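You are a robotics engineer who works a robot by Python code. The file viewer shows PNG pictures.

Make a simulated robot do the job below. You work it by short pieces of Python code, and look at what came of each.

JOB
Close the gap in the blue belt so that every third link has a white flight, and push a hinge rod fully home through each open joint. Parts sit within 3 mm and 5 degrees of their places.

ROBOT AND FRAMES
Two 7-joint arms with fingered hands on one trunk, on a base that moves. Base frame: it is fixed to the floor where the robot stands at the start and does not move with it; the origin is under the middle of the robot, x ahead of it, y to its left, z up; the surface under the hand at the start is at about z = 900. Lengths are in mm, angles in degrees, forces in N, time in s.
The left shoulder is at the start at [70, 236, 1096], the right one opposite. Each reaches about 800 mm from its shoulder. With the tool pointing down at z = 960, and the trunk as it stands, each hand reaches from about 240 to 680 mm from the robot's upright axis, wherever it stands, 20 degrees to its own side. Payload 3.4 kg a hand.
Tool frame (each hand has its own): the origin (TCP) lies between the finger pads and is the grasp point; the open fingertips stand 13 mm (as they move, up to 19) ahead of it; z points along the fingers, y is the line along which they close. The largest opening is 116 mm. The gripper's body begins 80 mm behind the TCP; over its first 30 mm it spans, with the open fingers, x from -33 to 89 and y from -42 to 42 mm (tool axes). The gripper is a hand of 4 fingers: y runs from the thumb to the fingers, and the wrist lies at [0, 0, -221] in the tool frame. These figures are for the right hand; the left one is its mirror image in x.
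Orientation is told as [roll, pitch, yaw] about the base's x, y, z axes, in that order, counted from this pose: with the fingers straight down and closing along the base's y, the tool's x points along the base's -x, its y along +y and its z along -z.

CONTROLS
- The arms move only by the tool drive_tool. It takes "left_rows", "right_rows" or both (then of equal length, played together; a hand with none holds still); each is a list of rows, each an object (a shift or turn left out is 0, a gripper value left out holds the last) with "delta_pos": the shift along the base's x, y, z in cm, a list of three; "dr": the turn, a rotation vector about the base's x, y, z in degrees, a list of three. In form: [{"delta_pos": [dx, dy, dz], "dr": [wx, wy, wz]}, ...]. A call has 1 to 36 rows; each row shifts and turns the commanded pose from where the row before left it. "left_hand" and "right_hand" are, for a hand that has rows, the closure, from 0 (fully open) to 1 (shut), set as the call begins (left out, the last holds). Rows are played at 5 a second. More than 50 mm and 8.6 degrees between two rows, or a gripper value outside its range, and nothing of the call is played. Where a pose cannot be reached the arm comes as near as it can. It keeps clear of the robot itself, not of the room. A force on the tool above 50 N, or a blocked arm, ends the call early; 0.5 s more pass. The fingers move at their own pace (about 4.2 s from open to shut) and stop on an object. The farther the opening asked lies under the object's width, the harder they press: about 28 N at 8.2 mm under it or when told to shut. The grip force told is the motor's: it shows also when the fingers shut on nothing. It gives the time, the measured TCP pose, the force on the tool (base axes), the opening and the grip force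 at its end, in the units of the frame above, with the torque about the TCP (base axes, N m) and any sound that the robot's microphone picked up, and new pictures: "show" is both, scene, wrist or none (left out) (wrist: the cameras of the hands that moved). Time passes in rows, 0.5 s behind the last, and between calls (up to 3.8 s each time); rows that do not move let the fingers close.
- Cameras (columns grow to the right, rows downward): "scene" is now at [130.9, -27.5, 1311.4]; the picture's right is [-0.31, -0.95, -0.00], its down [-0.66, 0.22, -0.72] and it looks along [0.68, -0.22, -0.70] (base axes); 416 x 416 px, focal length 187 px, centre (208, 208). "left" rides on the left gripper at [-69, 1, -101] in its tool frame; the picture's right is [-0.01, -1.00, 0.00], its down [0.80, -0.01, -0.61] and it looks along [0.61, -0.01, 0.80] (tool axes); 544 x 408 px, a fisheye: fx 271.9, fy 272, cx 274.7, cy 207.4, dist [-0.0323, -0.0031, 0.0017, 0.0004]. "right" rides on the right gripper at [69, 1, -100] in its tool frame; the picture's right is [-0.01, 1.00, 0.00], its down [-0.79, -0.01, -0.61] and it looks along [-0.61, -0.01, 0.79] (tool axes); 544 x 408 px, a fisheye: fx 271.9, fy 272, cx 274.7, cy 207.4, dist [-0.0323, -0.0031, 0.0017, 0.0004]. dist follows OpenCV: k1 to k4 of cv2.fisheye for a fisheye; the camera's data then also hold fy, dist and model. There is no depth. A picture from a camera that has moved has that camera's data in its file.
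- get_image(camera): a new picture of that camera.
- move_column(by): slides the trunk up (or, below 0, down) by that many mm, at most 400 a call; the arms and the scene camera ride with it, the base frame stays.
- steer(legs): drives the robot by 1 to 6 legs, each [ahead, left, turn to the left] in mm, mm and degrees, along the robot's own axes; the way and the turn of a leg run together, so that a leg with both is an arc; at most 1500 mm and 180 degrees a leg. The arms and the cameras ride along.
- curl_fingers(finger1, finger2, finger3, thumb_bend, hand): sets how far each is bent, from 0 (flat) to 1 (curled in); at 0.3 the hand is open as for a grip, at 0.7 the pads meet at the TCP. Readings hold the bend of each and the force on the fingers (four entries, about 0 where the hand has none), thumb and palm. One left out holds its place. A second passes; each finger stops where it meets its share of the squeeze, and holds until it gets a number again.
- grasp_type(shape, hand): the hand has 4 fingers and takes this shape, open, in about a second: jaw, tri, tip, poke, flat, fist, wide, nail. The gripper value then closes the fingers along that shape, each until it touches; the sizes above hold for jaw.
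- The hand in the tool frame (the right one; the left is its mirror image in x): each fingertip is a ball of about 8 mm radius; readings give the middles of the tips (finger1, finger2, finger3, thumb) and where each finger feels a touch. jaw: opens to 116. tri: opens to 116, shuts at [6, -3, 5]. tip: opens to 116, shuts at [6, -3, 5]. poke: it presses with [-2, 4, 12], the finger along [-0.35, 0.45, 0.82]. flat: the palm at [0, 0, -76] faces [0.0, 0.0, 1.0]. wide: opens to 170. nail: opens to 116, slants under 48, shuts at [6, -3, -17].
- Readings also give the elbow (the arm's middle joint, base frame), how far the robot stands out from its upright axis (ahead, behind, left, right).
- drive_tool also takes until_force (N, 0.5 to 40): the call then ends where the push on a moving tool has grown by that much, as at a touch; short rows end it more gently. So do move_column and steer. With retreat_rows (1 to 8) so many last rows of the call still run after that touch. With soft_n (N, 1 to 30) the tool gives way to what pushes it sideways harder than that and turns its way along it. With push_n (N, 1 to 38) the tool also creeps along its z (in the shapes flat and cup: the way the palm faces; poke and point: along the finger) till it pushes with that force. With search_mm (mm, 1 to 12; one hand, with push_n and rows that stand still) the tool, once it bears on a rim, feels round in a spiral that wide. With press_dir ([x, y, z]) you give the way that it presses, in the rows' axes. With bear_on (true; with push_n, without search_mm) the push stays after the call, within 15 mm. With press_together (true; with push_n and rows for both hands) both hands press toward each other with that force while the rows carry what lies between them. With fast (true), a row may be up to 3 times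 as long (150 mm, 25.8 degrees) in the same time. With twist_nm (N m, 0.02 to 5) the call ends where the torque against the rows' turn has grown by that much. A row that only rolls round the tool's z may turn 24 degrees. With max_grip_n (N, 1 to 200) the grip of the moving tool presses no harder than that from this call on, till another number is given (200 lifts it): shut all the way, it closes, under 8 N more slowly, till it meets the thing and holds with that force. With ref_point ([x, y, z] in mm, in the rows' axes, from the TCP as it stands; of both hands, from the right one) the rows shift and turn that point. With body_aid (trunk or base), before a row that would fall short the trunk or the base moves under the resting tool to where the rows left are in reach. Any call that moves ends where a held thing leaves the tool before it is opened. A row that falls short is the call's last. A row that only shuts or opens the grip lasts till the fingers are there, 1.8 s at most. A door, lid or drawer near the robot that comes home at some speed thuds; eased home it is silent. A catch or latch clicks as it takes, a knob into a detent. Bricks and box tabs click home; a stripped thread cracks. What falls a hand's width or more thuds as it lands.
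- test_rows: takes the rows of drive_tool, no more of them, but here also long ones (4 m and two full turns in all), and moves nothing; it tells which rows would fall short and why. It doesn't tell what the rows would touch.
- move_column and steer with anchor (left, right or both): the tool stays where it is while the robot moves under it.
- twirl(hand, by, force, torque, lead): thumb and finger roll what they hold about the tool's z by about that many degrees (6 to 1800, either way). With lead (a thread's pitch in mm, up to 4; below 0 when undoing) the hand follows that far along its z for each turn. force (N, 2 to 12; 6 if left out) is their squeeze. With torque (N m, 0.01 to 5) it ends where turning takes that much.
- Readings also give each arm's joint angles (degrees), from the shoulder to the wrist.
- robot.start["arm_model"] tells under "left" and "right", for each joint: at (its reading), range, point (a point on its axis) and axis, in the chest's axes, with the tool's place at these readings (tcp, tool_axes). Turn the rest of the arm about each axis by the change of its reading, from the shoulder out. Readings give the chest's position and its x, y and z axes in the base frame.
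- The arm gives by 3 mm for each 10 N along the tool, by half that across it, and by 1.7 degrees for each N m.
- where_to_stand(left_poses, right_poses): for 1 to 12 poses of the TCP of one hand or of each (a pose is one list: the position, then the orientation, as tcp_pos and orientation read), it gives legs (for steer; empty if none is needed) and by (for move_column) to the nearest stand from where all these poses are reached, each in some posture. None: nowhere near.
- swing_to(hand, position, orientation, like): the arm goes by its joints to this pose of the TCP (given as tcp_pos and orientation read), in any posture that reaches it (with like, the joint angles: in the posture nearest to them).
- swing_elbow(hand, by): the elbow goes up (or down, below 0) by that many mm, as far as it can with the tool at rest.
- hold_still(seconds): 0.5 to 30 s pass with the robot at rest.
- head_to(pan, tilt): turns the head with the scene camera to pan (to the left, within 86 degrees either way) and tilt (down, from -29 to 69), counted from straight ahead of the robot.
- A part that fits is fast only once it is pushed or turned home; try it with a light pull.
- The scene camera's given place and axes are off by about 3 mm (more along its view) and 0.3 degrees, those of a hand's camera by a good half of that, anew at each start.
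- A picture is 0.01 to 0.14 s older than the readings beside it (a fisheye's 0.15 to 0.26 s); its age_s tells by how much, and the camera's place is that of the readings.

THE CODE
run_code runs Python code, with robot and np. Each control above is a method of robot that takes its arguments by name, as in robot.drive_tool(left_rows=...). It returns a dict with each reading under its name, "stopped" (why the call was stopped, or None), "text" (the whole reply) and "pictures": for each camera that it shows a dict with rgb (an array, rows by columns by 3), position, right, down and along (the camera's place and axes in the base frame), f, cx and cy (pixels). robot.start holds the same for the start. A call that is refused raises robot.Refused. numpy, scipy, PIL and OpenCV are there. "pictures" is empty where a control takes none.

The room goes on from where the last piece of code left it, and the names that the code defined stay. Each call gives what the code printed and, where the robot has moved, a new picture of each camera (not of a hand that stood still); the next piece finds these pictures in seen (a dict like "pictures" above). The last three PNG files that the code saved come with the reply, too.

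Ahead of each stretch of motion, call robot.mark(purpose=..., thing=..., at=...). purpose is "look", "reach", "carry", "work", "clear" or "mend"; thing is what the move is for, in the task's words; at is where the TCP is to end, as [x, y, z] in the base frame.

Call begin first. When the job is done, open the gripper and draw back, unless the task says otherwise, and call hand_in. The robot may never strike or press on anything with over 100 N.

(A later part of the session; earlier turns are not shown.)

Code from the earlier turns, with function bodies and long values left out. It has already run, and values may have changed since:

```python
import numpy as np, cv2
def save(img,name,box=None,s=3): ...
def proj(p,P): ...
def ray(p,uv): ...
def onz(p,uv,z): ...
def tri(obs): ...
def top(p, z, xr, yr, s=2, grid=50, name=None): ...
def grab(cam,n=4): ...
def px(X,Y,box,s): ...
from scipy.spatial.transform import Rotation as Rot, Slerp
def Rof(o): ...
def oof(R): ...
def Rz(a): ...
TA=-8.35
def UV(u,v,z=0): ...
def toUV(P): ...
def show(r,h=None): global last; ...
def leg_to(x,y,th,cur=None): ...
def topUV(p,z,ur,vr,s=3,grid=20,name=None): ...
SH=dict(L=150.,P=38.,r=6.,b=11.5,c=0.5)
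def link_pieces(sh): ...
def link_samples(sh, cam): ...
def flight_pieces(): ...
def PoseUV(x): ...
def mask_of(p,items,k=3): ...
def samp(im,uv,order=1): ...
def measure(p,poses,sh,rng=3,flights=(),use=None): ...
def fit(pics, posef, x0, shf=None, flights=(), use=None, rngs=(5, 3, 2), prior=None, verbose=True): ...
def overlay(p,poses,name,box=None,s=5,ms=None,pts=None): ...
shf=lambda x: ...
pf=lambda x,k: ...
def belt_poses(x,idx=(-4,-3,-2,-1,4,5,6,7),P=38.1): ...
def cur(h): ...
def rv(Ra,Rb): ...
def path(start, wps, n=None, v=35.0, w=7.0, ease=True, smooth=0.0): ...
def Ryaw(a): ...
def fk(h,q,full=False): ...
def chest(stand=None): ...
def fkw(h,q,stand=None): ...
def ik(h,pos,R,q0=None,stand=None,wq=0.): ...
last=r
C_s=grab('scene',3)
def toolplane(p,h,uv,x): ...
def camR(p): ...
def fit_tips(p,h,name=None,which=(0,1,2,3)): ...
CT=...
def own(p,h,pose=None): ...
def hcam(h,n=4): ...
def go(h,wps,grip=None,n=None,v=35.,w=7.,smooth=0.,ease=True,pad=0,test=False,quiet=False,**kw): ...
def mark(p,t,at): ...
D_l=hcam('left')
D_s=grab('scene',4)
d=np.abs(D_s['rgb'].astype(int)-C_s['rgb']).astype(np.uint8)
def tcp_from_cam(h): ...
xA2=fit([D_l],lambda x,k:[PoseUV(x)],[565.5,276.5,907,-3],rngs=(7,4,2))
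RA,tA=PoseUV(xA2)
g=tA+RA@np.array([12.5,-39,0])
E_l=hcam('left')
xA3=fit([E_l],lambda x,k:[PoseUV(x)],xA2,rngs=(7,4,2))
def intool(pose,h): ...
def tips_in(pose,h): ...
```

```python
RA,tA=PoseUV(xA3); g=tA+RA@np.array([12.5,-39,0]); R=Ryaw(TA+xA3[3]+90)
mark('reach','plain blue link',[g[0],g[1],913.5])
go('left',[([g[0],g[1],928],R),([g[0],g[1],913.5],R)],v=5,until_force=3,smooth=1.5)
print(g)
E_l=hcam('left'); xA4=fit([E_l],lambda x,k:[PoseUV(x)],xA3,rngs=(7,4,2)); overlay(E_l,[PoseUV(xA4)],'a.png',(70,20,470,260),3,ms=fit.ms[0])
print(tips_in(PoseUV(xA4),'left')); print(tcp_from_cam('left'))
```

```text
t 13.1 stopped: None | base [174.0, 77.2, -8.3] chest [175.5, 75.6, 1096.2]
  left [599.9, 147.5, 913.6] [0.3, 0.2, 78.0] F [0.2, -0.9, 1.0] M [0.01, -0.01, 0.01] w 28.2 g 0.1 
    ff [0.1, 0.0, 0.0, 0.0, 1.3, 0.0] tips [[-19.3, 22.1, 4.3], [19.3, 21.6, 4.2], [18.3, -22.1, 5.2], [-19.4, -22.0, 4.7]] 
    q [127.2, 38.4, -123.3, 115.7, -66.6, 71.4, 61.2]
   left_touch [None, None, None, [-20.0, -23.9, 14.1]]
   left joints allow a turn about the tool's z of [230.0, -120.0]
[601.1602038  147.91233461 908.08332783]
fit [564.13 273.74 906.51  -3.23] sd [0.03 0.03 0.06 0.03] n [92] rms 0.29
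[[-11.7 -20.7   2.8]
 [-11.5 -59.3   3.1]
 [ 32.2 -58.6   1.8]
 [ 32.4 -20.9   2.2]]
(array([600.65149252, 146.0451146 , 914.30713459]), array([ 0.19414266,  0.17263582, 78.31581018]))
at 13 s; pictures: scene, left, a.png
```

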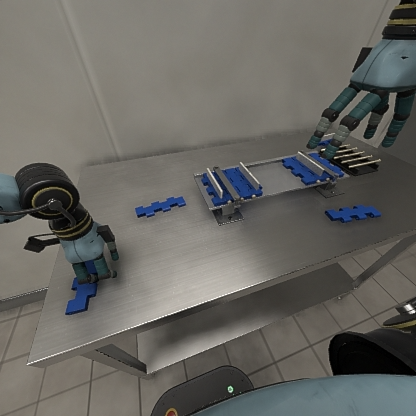

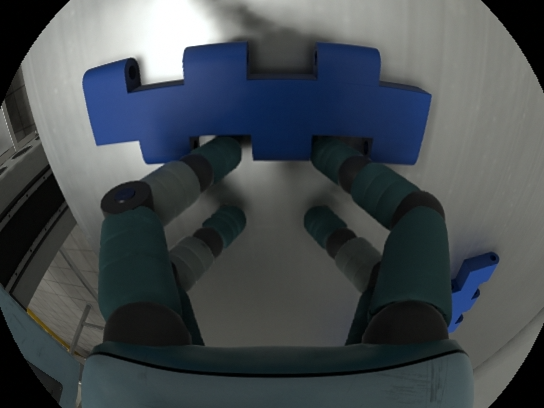

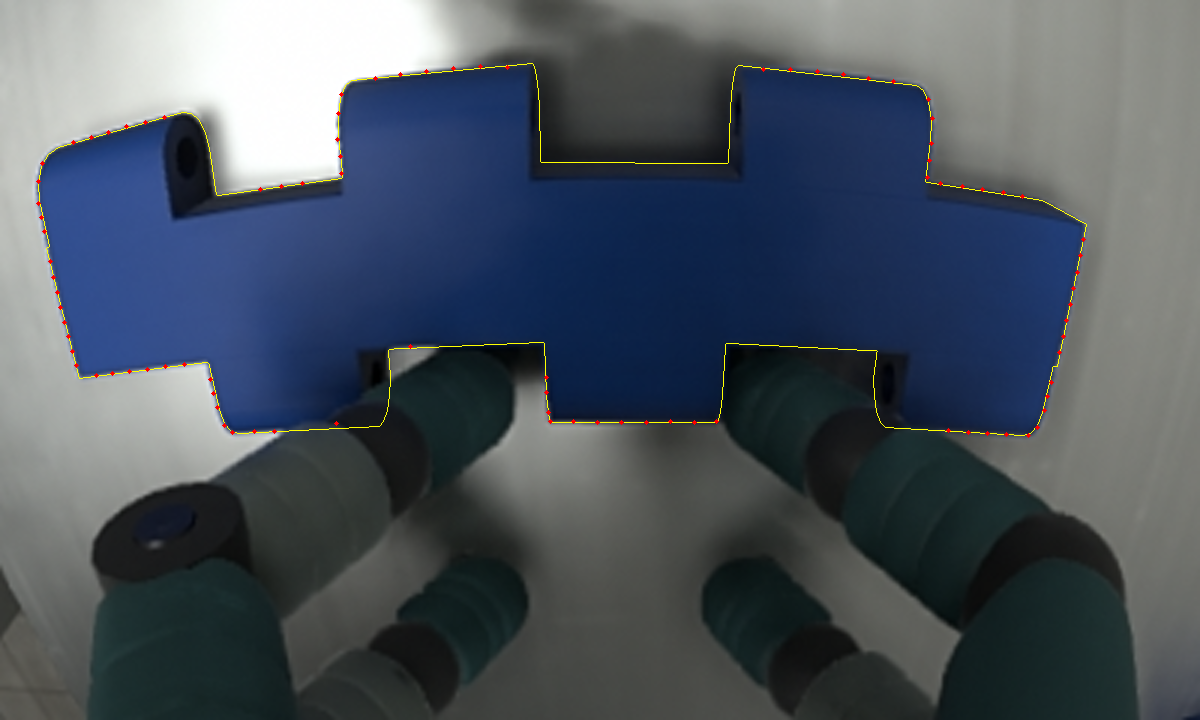

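```python
r=robot.drive_tool(left_rows=[{}]*4,left_hand=0.88); show(r,'left')
F_l=hcam('left'); xA5=fit([F_l],lambda x,k:[PoseUV(x)],list(xA4)+[0,0],rngs=(7,4,2)); overlay(F_l,[PoseUV(xA5)],'a.png',(70,20,470,260),3,ms=fit.ms[0])
print(tips_in(PoseUV(xA5),'left'))
```

```text
t 14.6 stopped: None | base [174.0, 77.2, -8.3] chest [175.5, 75.6, 1096.2]
  left [600.5, 148.7, 913.7] [0.3, 0.2, 78.0] F [-0.4, 0.0, -0.5] M [-0.01, -0.01, 0.01] w 17.6 g 11.6 
    ff [12.6, 0.0, 0.1, 0.0, 13.0, 0.0] tips [[-20.0, 17.2, 4.5], [18.9, 5.5, 1.3], [18.9, -5.5, -0.6], [-19.7, -16.8, 4.4]] 
    q [127.2, 38.3, -123.3, 115.7, -66.6, 71.3, 61.3]
   left_mean force [0.13, -0.1, 0.7]
   left_touch [[-17.7, 11.7, 4.2], None, None, [-17.9, -11.6, 3.8]]
   right_mean force [-0.26, -0.16, 0.16]
   left joints allow a turn about the tool's z of [230.0, -120.0]
fit [562.26 272.71 909.55  -4.03  -3.1   -0.04] sd [0.04 0.03 0.05 0.03 0.18 0.06] n [87] rms 0.25
[[ -4.4 -17.6  -1.3]
 [  7.6 -56.6  -0.1]
 [ 18.6 -56.6   1.7]
 [ 29.6 -17.7  -1.4]]
at 15 s; pictures: scene, left, a.png
```

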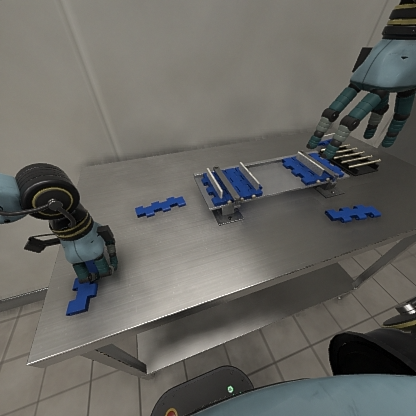

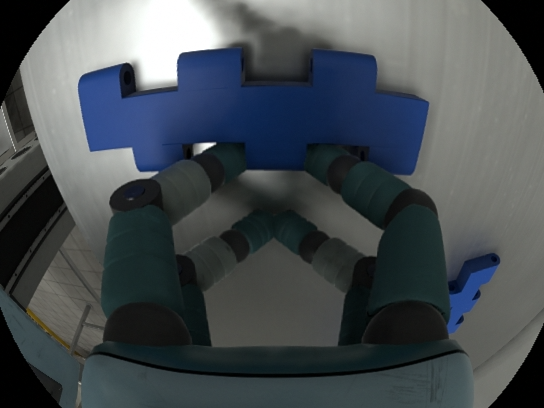

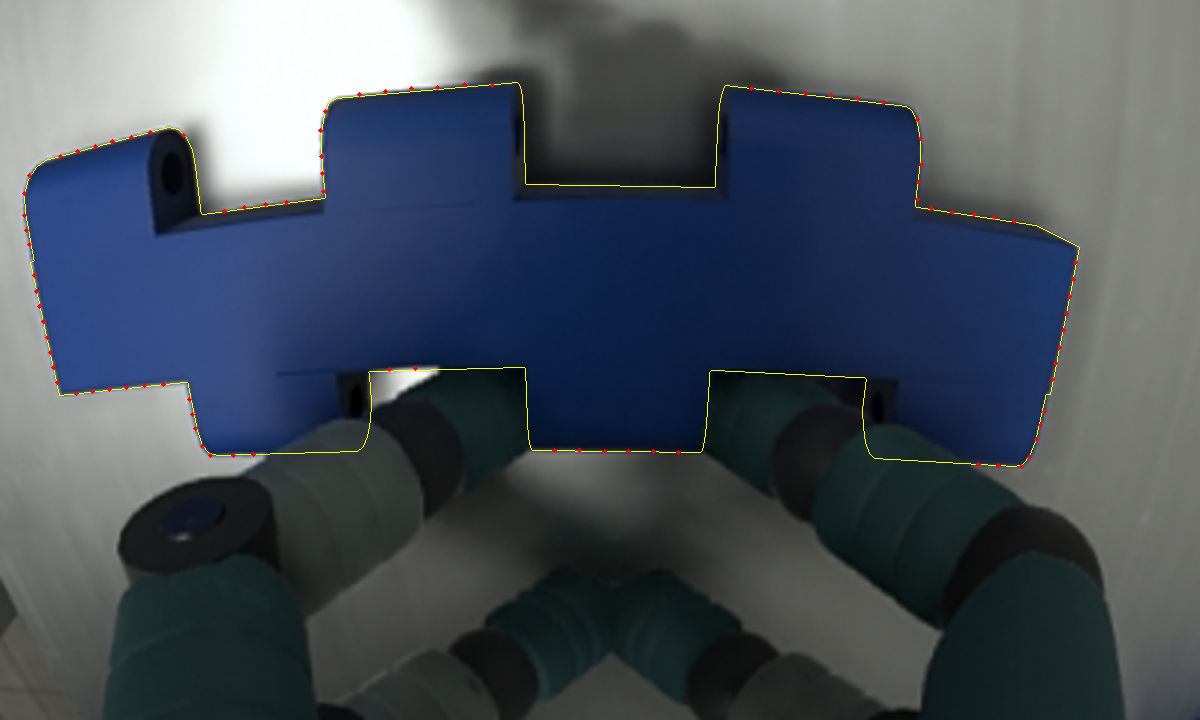

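```python
def held_fit(h,rel,p=None,name=None,others=(),rngs=(7,4,2),flights=(),verbose=False):
    # rel: (R,t) of the link in the tool frame; returns the refit one
    p=hcam(h) if p is None else p; c,R=p['tcp']
    pf=lambda x,k:[(R@rel[0]@Rot.from_rotvec(x[3:],degrees=True).as_matrix(),c+R@(rel[1]+rel[0]@x[:3]))]+list(others)
    x=fit([p],pf,np.zeros(6),rngs=rngs,use=(0,),flights=flights)
    if name: overlay(p,pf(x,0),name,(20,0,524,300),3,ms=fit.ms[0])
    Rl,tl=pf(x,0)[0]; held_fit.x=x
    return R.T@Rl,R.T@(tl-c)
relA=intool(PoseUV(xA5),'left')
c,R=cur('left'); mark('carry','plain blue link',UV(731,-276,966))
go('left',[(c+[0,0,20],R)],v=8)
relA=held_fit('left',relA,name='a.png')
if np.abs(held_fit.x).max()<3:
    go('left',[(c+[0,0,60],R),(UV(660,200,1040),Ryaw(TA+90))],v=25,smooth=15)
    relA=held_fit('left',relA,name='b.png')
```

```text
t 16.1 stopped: None | base [174.0, 77.2, -8.3] chest [175.6, 75.6, 1096.2]
  left [601.1, 149.1, 933.1] [0.3, 0.3, 78.0] F [-0.3, 0.2, -0.4] M [-0.04, -0.01, 0.0] w 18.6 g 16.0 
    ff [17.3, 0.0, 0.0, 0.0, 17.7, 0.0] tips [[-20.0, 17.2, 4.5], [18.9, 6.0, -0.4], [18.9, -4.5, -0.2], [-19.2, -16.1, 4.0]] 
    q [128.8, 39.1, -121.7, 115.2, -64.6, 73.9, 60.4]
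   left_touch [[-18.5, 11.5, 4.0], None, None, [-17.6, -11.5, 3.2]]
   left joints allow a turn about the tool's z of [230.0, -120.0]
fit [-0.04 -0.11 -1.22 -4.07 -0.47 -0.09] sd [0.09 0.04 0.08 0.33 0.13 0.05] n [85] rms 0.43
at 16 s; pictures: scene, left, a.png
```

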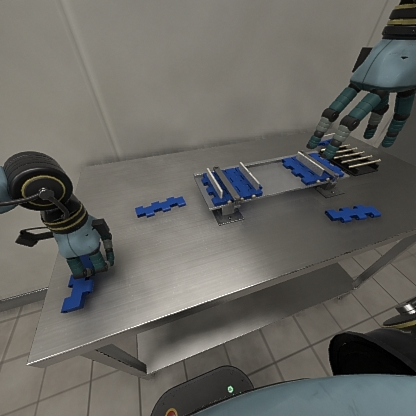

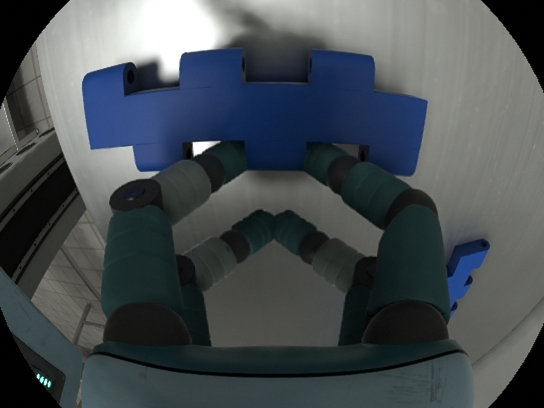

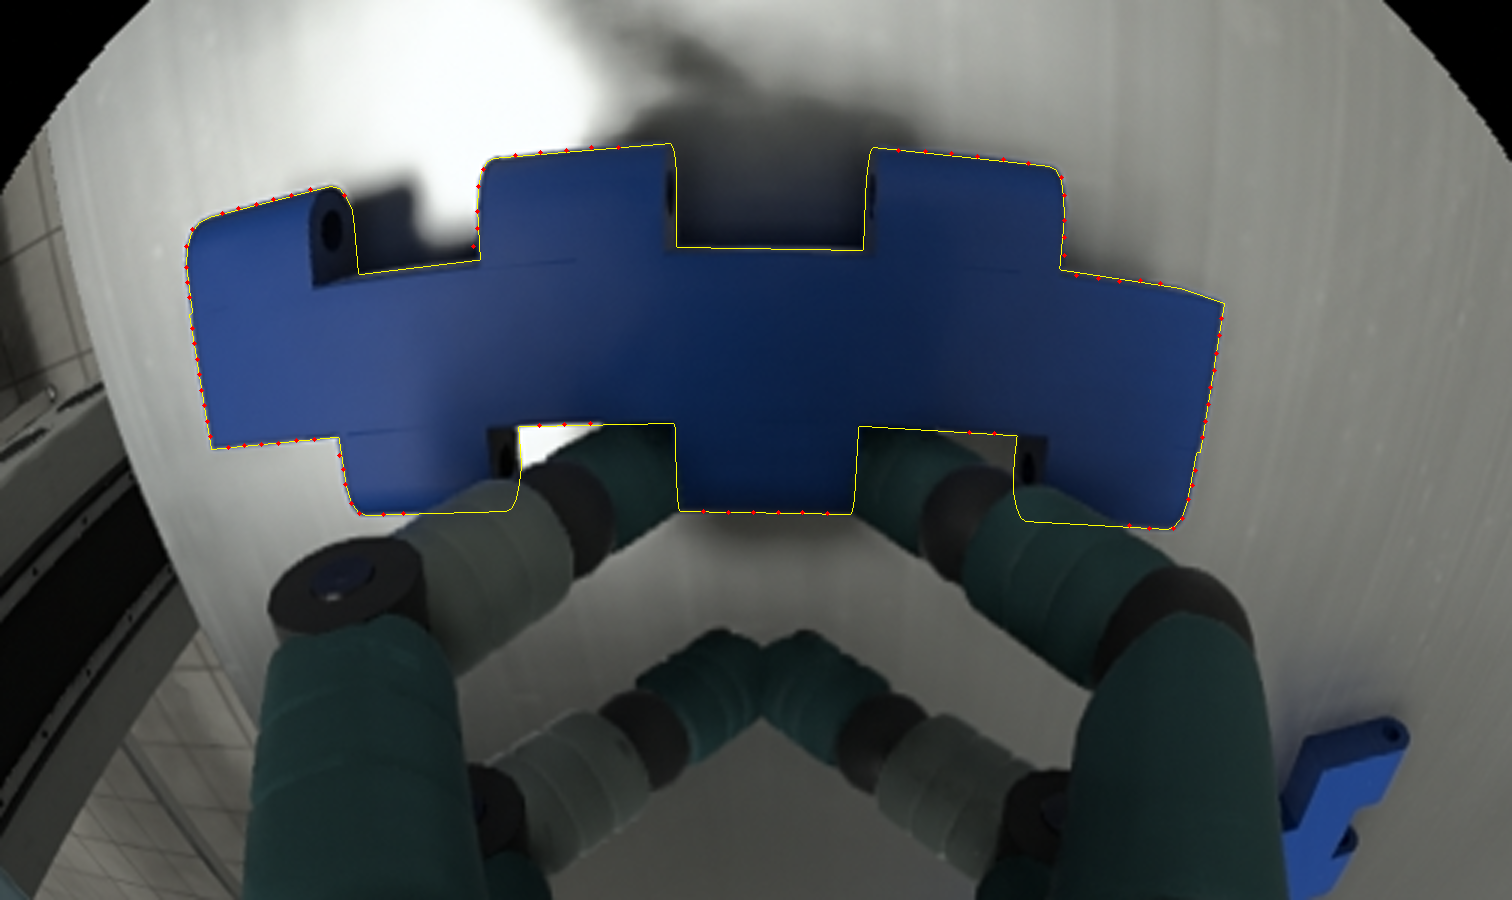

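```python
relA=held_fit('left',relA)
def relinfo(rel): return rel[1].round(1),Rot.from_matrix(Ryaw(90)@rel[0]).as_euler('xyz',degrees=True).round(1)
print(relinfo(relA))
c,R=cur('left')
for st in [(160,-340,0,1096),(175,-340,0,1096)]:
  q=last['left_joint angles']
  for nm,p,R in [('overP1',UV(731,-290,1025),Ryaw(TA+90)),('P1',UV(731,-276,966),Ryaw(TA+90)),('overP2',UV(731,-320,1025),Ryaw(TA+90)),('P2',UV(731,-314,966),Ryaw(TA+90)),('B',UV(704,66,914),Ryaw(TA+8)),('overB',UV(704,66,1025),Ryaw(TA+8))]:
    q,e=ik('left',p,R,q,st); print(nm,q.round(),round(e,1))
  q=[100,45,-100,60,-80,90,10]
  for nm,p,R in [('overP4',UV(707,-314,1025),Ryaw(TA+90)),('P4',UV(707,-314,966),Ryaw(TA+90)),('C',UV(570,-453,914),Ryaw(TA-7))]:
    q,e=ik('right',p,R,q,st); print(nm,q.round(),round(e,1))
```

```text
fit [ 0.  0. -0.  0. -0.  0.] sd [0.09 0.04 0.09 0.34 0.13 0.05] n [85] rms 0.44
(array([-37.5,  12.7,   5.3]), array([-7. , -0.8, -0.4]))
overP1 [ 112.    3. -103.   45.  -66.   98.   40.] 0.0
P1 [ 107.   10. -102.   55.  -71.   92.   44.] 0.0
overP2 [ 110.   -4. -101.   36.  -68.   99.   40.] 0.0
P2 [ 105.    2. -101.   48.  -72.   93.   44.] 0.0
B [100.  56. -99.  70. -85.  92. -69.] 0.0
overB [ 117.   50. -107.   61.  -77.  102.  -72.] 0.0
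overP4 [ 111.   -8. -100.   37.  -67.   99.   46.] 0.0
P4 [ 105.   -4. -100.   47.  -72.   93.   50.] 0.0
C [ 120.   37. -116.  114.  -70.   75.  166.] 0.0
overP1 [ 114.    7. -104.   53.  -65.   96.   44.] 0.0
P1 [ 108.   13. -103.   62.  -70.   91.   47.] 0.0
overP2 [ 113.    1. -102.   47.  -66.   97.   45.] 0.0
P2 [ 107.    6. -102.   56.  -71.   91.   48.] 0.0
B [101.  60. -99.  75. -85.  92. -67.] 0.0
overB [ 118.   54. -107.   67.  -78.  102.  -70.] 0.0
overP4 [ 113.   -4. -101.   47.  -65.   97.   50.] 0.0
P4 [ 107.   -1. -100.   54.  -70.   91.   54.] 0.0
C [ 120.   38. -115.  117.  -71.   75.  169.] 0.0
at 16 s; pictures: none, as the robot has not moved
```

```python
c,R=cur('left')
go('left',[(c+[0,0,40],R),(UV(712,150,1048),Ryaw(TA+90))],v=25,smooth=15,grip=1.0)
relA=held_fit('left',relA); print(relinfo(relA))
```

```text
t 18.8 stopped: None | base [174.0, 77.2, -8.3] chest [176.6, 75.3, 1095.3]
  left [724.6, 43.7, 1048.2] [0.0, -0.2, 81.9] F [0.5, 0.1, 0.4] M [-0.02, -0.02, 0.03] w 18.7 g 27.6 
    ff [31.2, 0.0, 0.1, 0.0, 31.6, 0.0] tips [[-18.2, 16.4, 4.0], [18.9, 6.0, -0.4], [19.5, -4.3, -1.1], [-19.2, -16.3, 2.9]] 
    q [121.6, 5.7, -113.1, 53.7, -53.9, 94.5, 43.2]
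   left_touch [[-17.7, 12.2, 2.9], None, None, [-18.9, -12.2, 3.0]]
   left joints allow a turn about the tool's z of [220.0, -140.0]
fit [-0.   -0.06 -0.15 -1.53 -0.17  0.02] sd [0.04 0.02 0.05 0.18 0.07 0.02] n [110] rms 0.26
(array([-37.4,  12.7,   5.4]), array([-8.5, -1. , -0.4]))
at 19 s; pictures: scene, left
```

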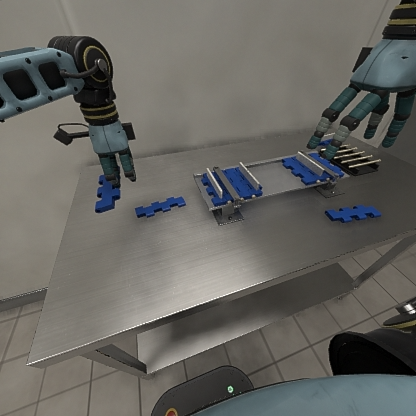

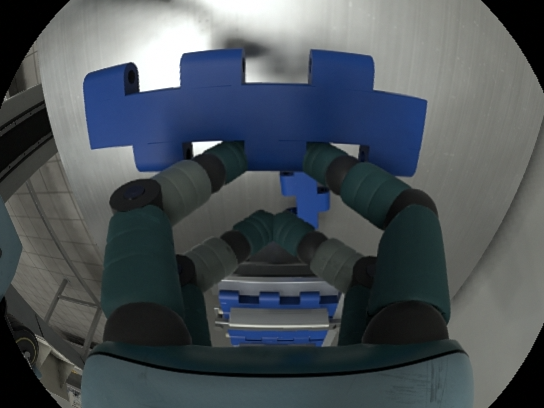

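```python
p=UV(172,-340); leg=leg_to(p[0],p[1],TA); print(leg)
r=robot.steer(legs=[leg]); show(r)
G_l=hcam('left'); G_r=hcam('right'); G_s=grab('scene')
relA=held_fit('left',relA,G_l); print(relinfo(relA))
save(G_s['rgb'],'a.png',(0,100,416,300),3.6)
```

```text
[10.862749555034823, -441.6546550127211, -0.049999999999998934]
t 22.1 stopped: None | base [121.9, -364.3, -8.2] chest [123.8, -365.6, 1096.1]
  left [672.0, -396.6, 1047.8] [0.0, -0.3, 81.9] F [0.0, -0.9, -0.6] M [-0.02, 0.02, 0.01] w 18.7 g 28.1 
    ff [31.3, 0.0, 0.0, 0.0, 31.7, 0.1] tips [[-18.2, 16.4, 4.0], [18.9, 6.0, -0.4], [19.5, -4.3, -1.1], [-19.2, -16.3, 2.9]] 
    q [121.6, 5.7, -113.1, 53.7, -53.9, 94.4, 43.2]
  right [416.4, -778.8, 1165.6] [0.1, 0.0, -8.3] F [-0.2, 0.5, -0.3] M [0.01, 0.03, -0.03] w 116.0 g 0.1 
    ff [0.0, 0.0, 0.1, 0.1, 0.1, 0.0] tips [[18.7, 66.3, 5.3], [-19.0, 65.8, 5.5], [-18.9, -65.7, 5.0], [18.4, -65.2, 5.2]] 
    q [8.7, 133.3, 16.0, 97.4, -42.1, 104.6, 106.9]
   left_touch [[-17.4, 12.0, 2.6], None, None, [-18.7, -12.4, 2.7]]
fit [ 0.04 -0.    0.04  0.07  0.06  0.01] sd [0.03 0.02 0.05 0.17 0.07 0.02] n [111] rms 0.25
(array([-37.4,  12.7,   5.4]), array([-8.4, -0.9, -0.4]))
at 22 s; pictures: scene, right, left, a.png
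```

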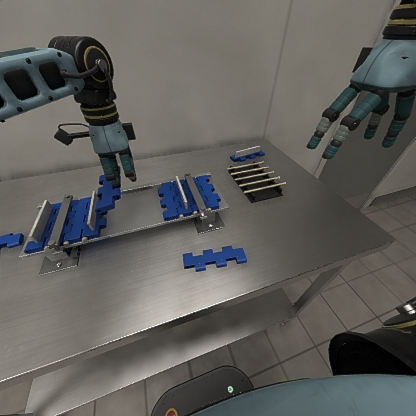

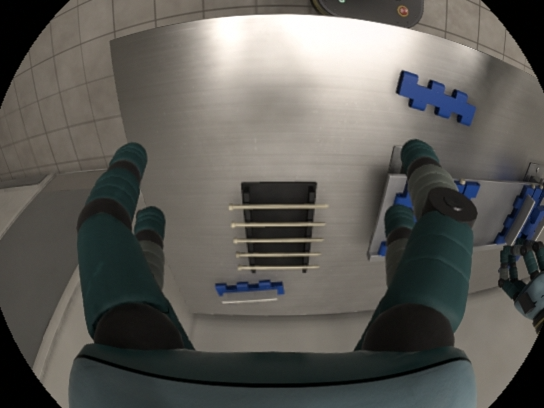

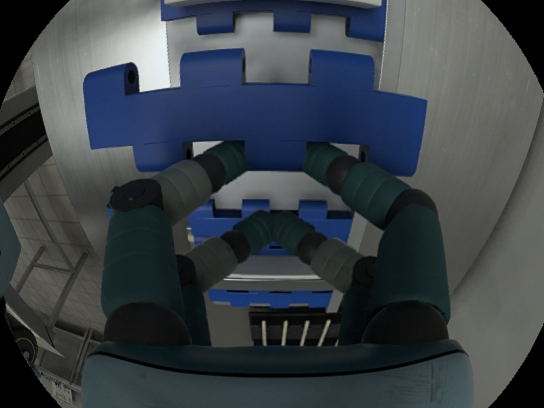

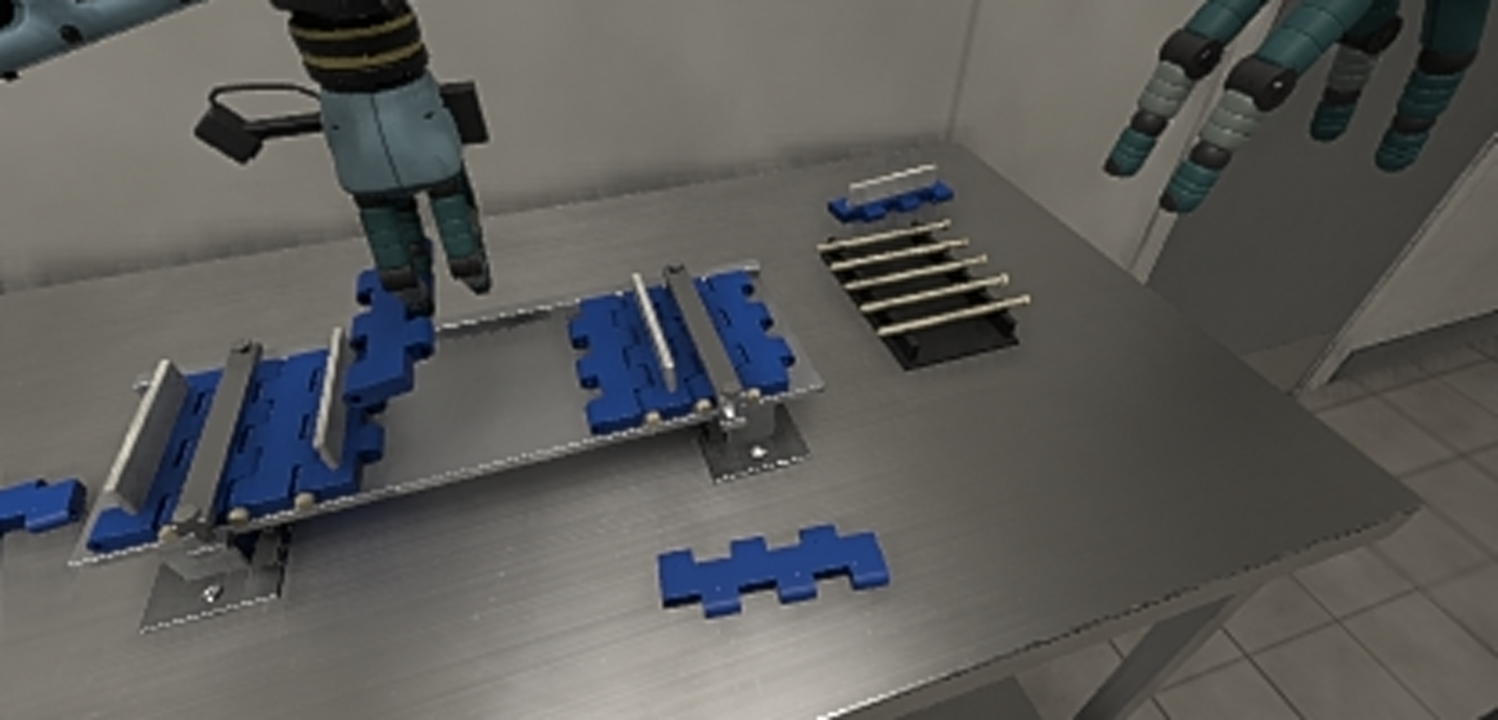

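```python
def held_pose(h,rel,p=None):
    c,R=cur(h) if p is None else p['tcp']; return R@rel[0],c+R@rel[1]
def tool_for(pose,rel):
    R=pose[0]@rel[0].T; return pose[1]-R@rel[1],R
def uvpose(pose): return np.r_[toUV(pose[1]),Rot.from_matrix(Rz(-TA)@pose[0]).as_euler('xyz',degrees=True)[[2,0,1]]]
hp=held_pose('left',relA)
xb=fit([G_l],lambda x,k:belt_poses(x)+[hp],[719,-294.5,959,0.1],flights=(0,3,5),use=(3,4),rngs=(7,4,2))
overlay(G_l,belt_poses(xb,(-1,4)),'a.png',(130,0,430,300),4,ms=fit.ms[0])
fit([G_s],lambda x,k:belt_poses(x)+[hp],[719,-294.5,959,0.1],flights=(0,3,5),use=(0,2,3,4,7),rngs=(4,2))
print(uvpose(hp).round(1))
```

```text
fit [ 719.11 -293.23  958.47   -0.44] sd [0.05 0.05 0.11 0.03] n [136] rms 0.33
fit [ 722.51 -292.57  955.63    0.36] sd [0.26 0.12 0.22 0.05] n [194] rms 0.27
[ 709.6 -257.4 1042.6   -0.1   -8.1   -0.9]
at 22 s; pictures: a.png
```

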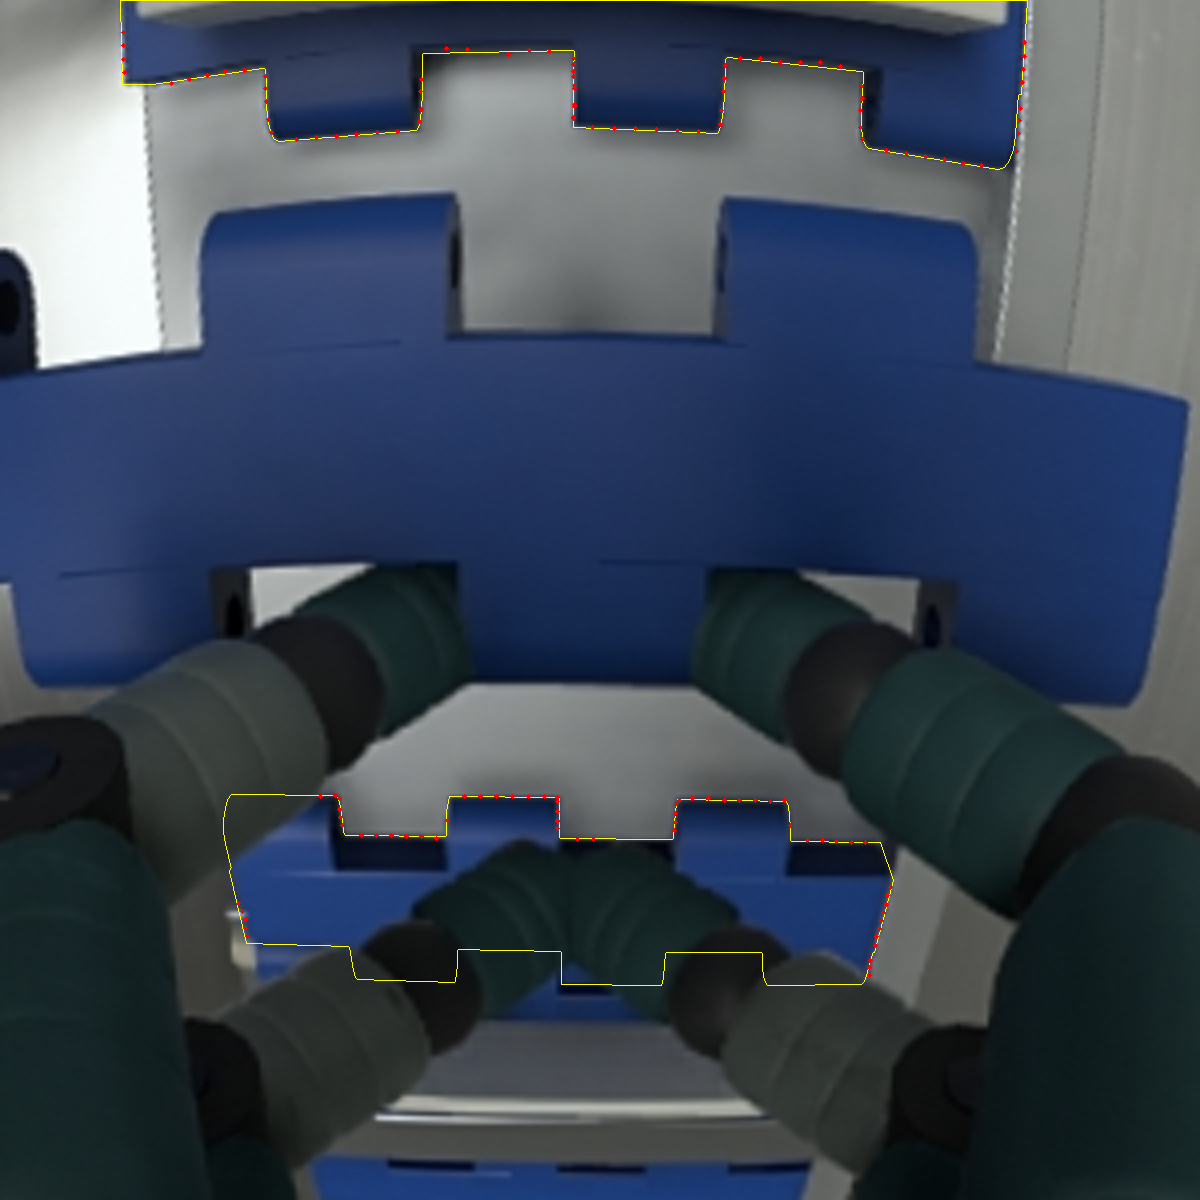

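```python
def slot(xb,i,d=(0,0,0),roll=0):
    R,t=belt_poses(xb,(i,))[0]; return R@Rot.from_euler('x',roll,degrees=True).as_matrix(),t+R@np.array(d,float)
def relto(pose,ref):
    return np.r_[ref[0].T@(pose[1]-ref[1]),Rot.from_matrix(ref[0].T@pose[0]).as_euler('xyz',degrees=True)].round(2)
tg=tool_for(slot(xb,0,(-4.5,-19,6),-4),relA); print(tg[0],oof(tg[1]))
go('left',[tg],v=16,until_force=6)
H_l=hcam('left'); hp=held_pose('left',relA)
xb2=fit([H_l],lambda x,k:belt_poses(x)+[hp],list(xb)+[0,0],flights=(0,3,5),use=(3,4),rngs=(8,4,2),prior=[5,5,5,2,.5,.5])
overlay(H_l,belt_poses(xb2,(-1,4))+[hp],'a.png',(50,0,500,300),3,ms=fit.ms[0]); print(relto(hp,slot(xb2,0)))
```

```text
[ 677.40086929 -395.3196249   966.78341363] [ 0.88437627 -4.42379669 81.59225543]
t 26.1 stopped: None | base [121.9, -364.3, -8.2] chest [123.6, -366.7, 1095.7]
  left [675.8, -395.1, 967.6] [0.8, -4.1, 81.6] F [-0.2, 0.0, -0.2] M [-0.02, -0.01, 0.03] w 18.8 g 27.9 
    ff [32.4, 0.0, 0.1, 0.0, 32.7, 0.0] tips [[-19.3, 16.2, 3.6], [18.9, 6.0, -0.4], [19.5, -4.3, -1.1], [-19.2, -16.3, 2.9]] 
    q [115.3, 5.1, -116.7, 58.2, -58.4, 87.9, 45.4]
   left_touch [[-18.3, 12.3, 3.2], None, None, [-18.9, -12.5, 3.1]]
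   left joints allow a turn about the tool's z of [220.0, -130.0]
fit [ 717.88 -292.7   959.16   -0.14   -0.32   -0.04] sd [0.07 0.06 0.08 0.04 0.06 0.11] n [65] rms 0.37
[ -4.68 -19.57   6.11  -4.    -0.04  -0.3 ]
at 26 s; pictures: scene, left, a.png
```

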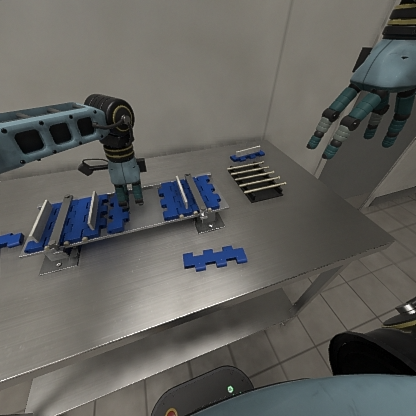

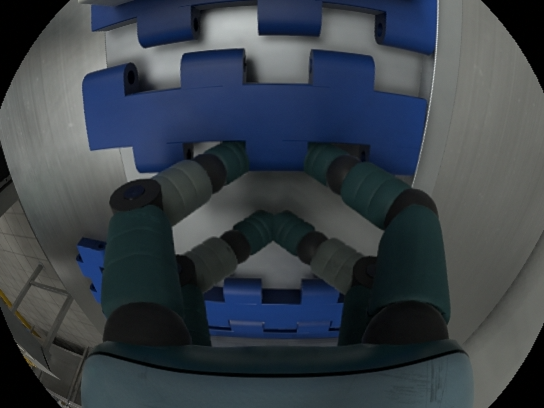

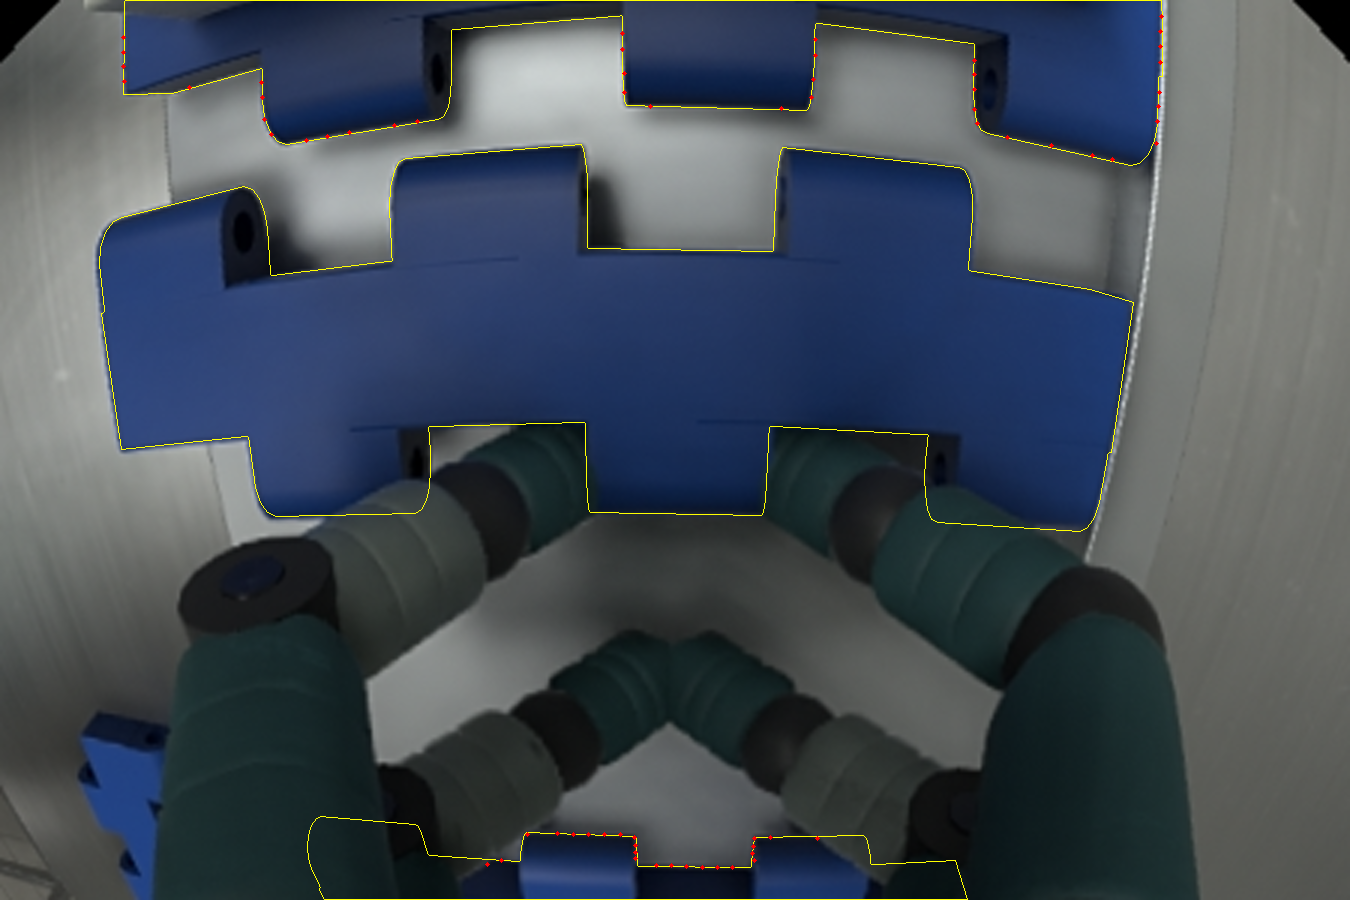

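```python
def look_belt(h,rel,xb,name='a.png',use=(3,4),extra=(),box=(50,0,500,300),s=3):
    p=hcam(h); hp=held_pose(h,rel)
    x=fit([p],lambda x,k:belt_poses(x)+[hp]+list(extra),xb,flights=(0,3,5),use=use,rngs=(8,4,2),prior=[5,5,5,2,.5,.5])
    overlay(p,belt_poses(x,(-1,4))+[hp],name,box,s,ms=fit.ms[0]); look_belt.p=p
    return x,hp
tg=tool_for(slot(xb2,0,(0,-15.5,2.6),-4),relA); print(tg[0],oof(tg[1]))
go('left',[tg],v=4,until_force=4)
xb3,hp=look_belt('left',relA,xb2); print(relto(hp,slot(xb3,0)))
```

```text
[ 681.23134154 -391.75230781  964.06006162] [ 0.84524655 -4.10298226 81.89621343]
t 27.2 stopped: None | base [121.9, -364.3, -8.2] chest [123.7, -366.7, 1095.7]
  left [682.4, -392.0, 963.0] [0.6, -4.1, 82.1] F [-0.4, 0.5, -0.4] M [0.0, -0.01, 0.01] w 18.8 g 28.4 
    ff [32.5, 0.0, 0.0, 0.1, 32.7, 0.0] tips [[-19.3, 16.2, 3.6], [18.9, 6.0, -0.4], [19.5, -4.3, -1.1], [-19.2, -16.3, 2.9]] 
    q [114.6, 5.1, -117.0, 57.0, -58.6, 87.9, 44.9]
   left_touch [[-18.2, 12.0, 3.4], None, None, [-18.7, -12.0, 3.7]]
   left joints allow a turn about the tool's z of [220.0, -130.0]
fit [ 720.58 -291.99  957.82   -0.14   -0.32   -0.29] sd [0.05 0.05 0.07 0.04 0.05 0.1 ] n [67] rms 0.34
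[ -1.61 -16.34   2.83  -4.    -0.     0.18]
at 27 s; pictures: scene, left, a.png
```

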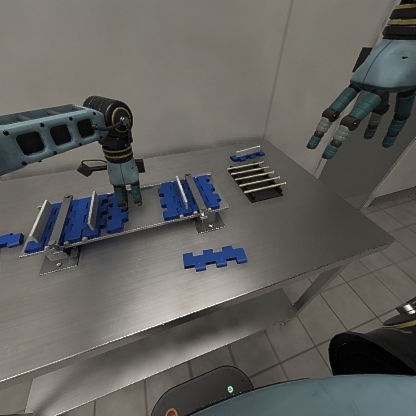

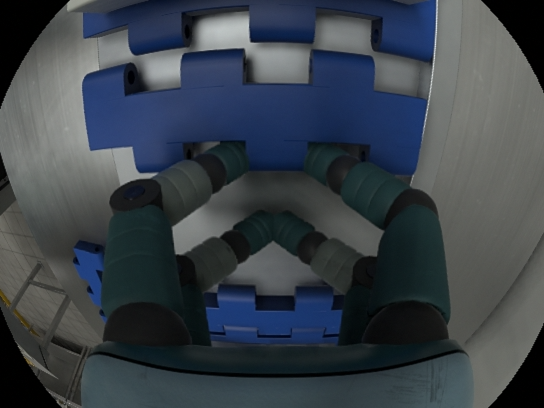

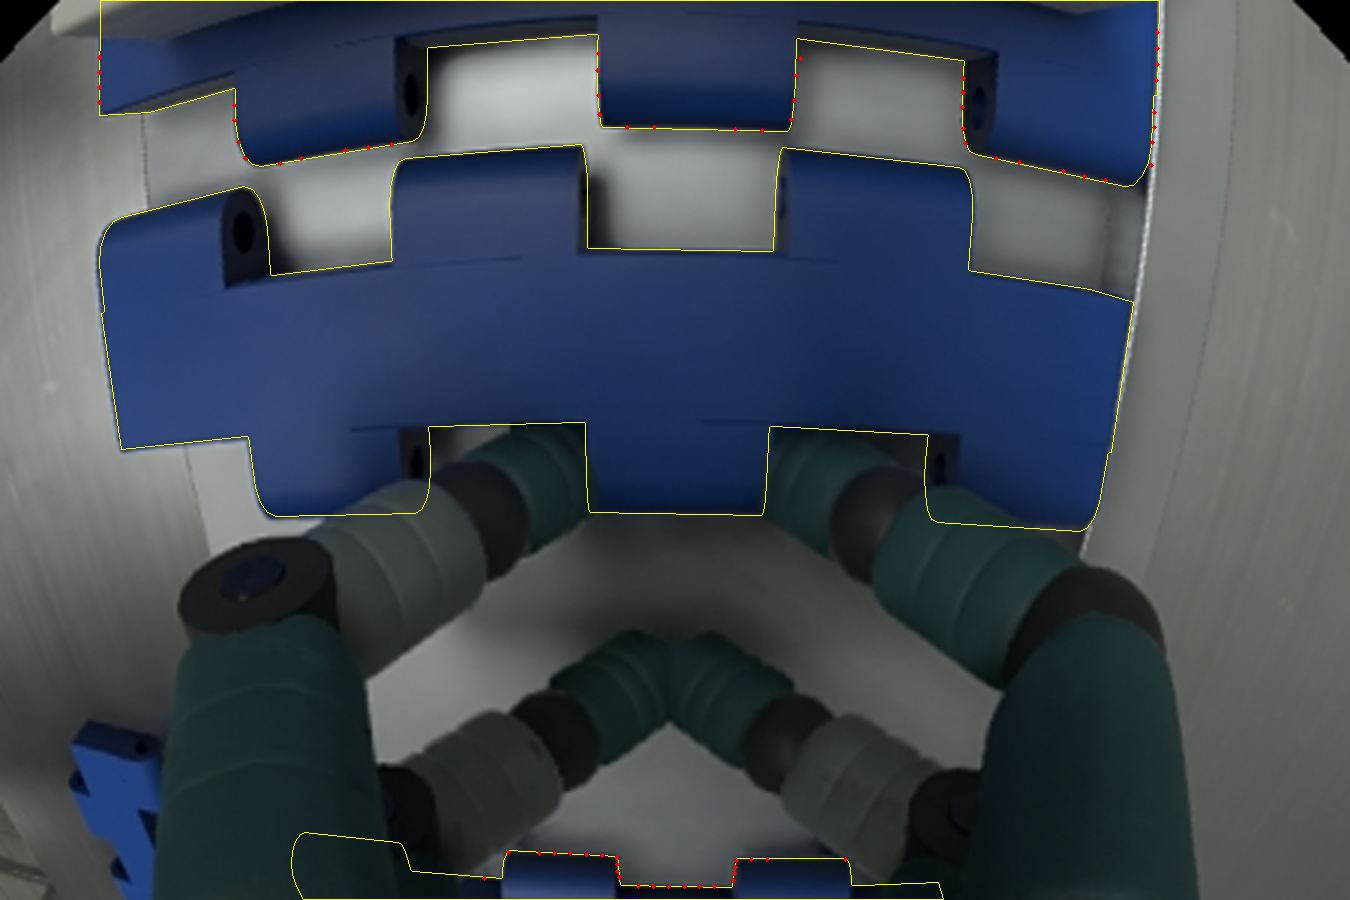

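```python
t1=tool_for(slot(xb3,0,(0,-15.8,2.4),-4),relA); t2=tool_for(slot(xb3,0,(0,-0.3,2.0),-4),relA); print(t2[0])
rows=path(cur('left'),[t1],n=1)+path(t1,[t2],v=3.5)
r=robot.drive_tool(left_rows=rows,until_force=5); show(r,'left')
xb4,hp=look_belt('left',relA,xb3); print(relto(hp,slot(xb4,0)))
save(look_belt.p['rgb'],'b.png',(60,0,460,200),3.6)
```

```text
[ 686.23654146 -376.40247804  962.09028357]
t 29.3 stopped: None | base [121.9, -364.3, -8.2] chest [122.5, -366.1, 1096.6]
  left [685.7, -376.9, 962.6] [0.6, -4.1, 82.2] F [-3.8, -0.4, -1.0] M [-0.02, 0.04, 0.02] w 18.9 g 28.3 
    ff [34.4, 0.0, 0.0, 0.0, 30.9, 0.0] tips [[-19.3, 16.2, 3.6], [18.9, 6.0, -0.4], [19.5, -4.3, -1.1], [-19.2, -16.3, 2.9]] 
    q [114.8, 7.6, -117.4, 59.0, -59.2, 87.5, 44.2]
   left_touch [[-17.9, 12.3, 2.9], None, None, [-18.6, -11.5, 4.0]]
   left joints allow a turn about the tool's z of [220.0, -140.0]
fit [ 719.41 -292.83  959.     -0.07   -0.22   -0.28] sd [0.11 0.18 0.1  0.08 0.07 0.17] n [48] rms 0.34
[ 0.6  -0.08  1.23 -4.1  -0.01  0.21]
at 29 s; pictures: scene, left, a.png, b.png
```

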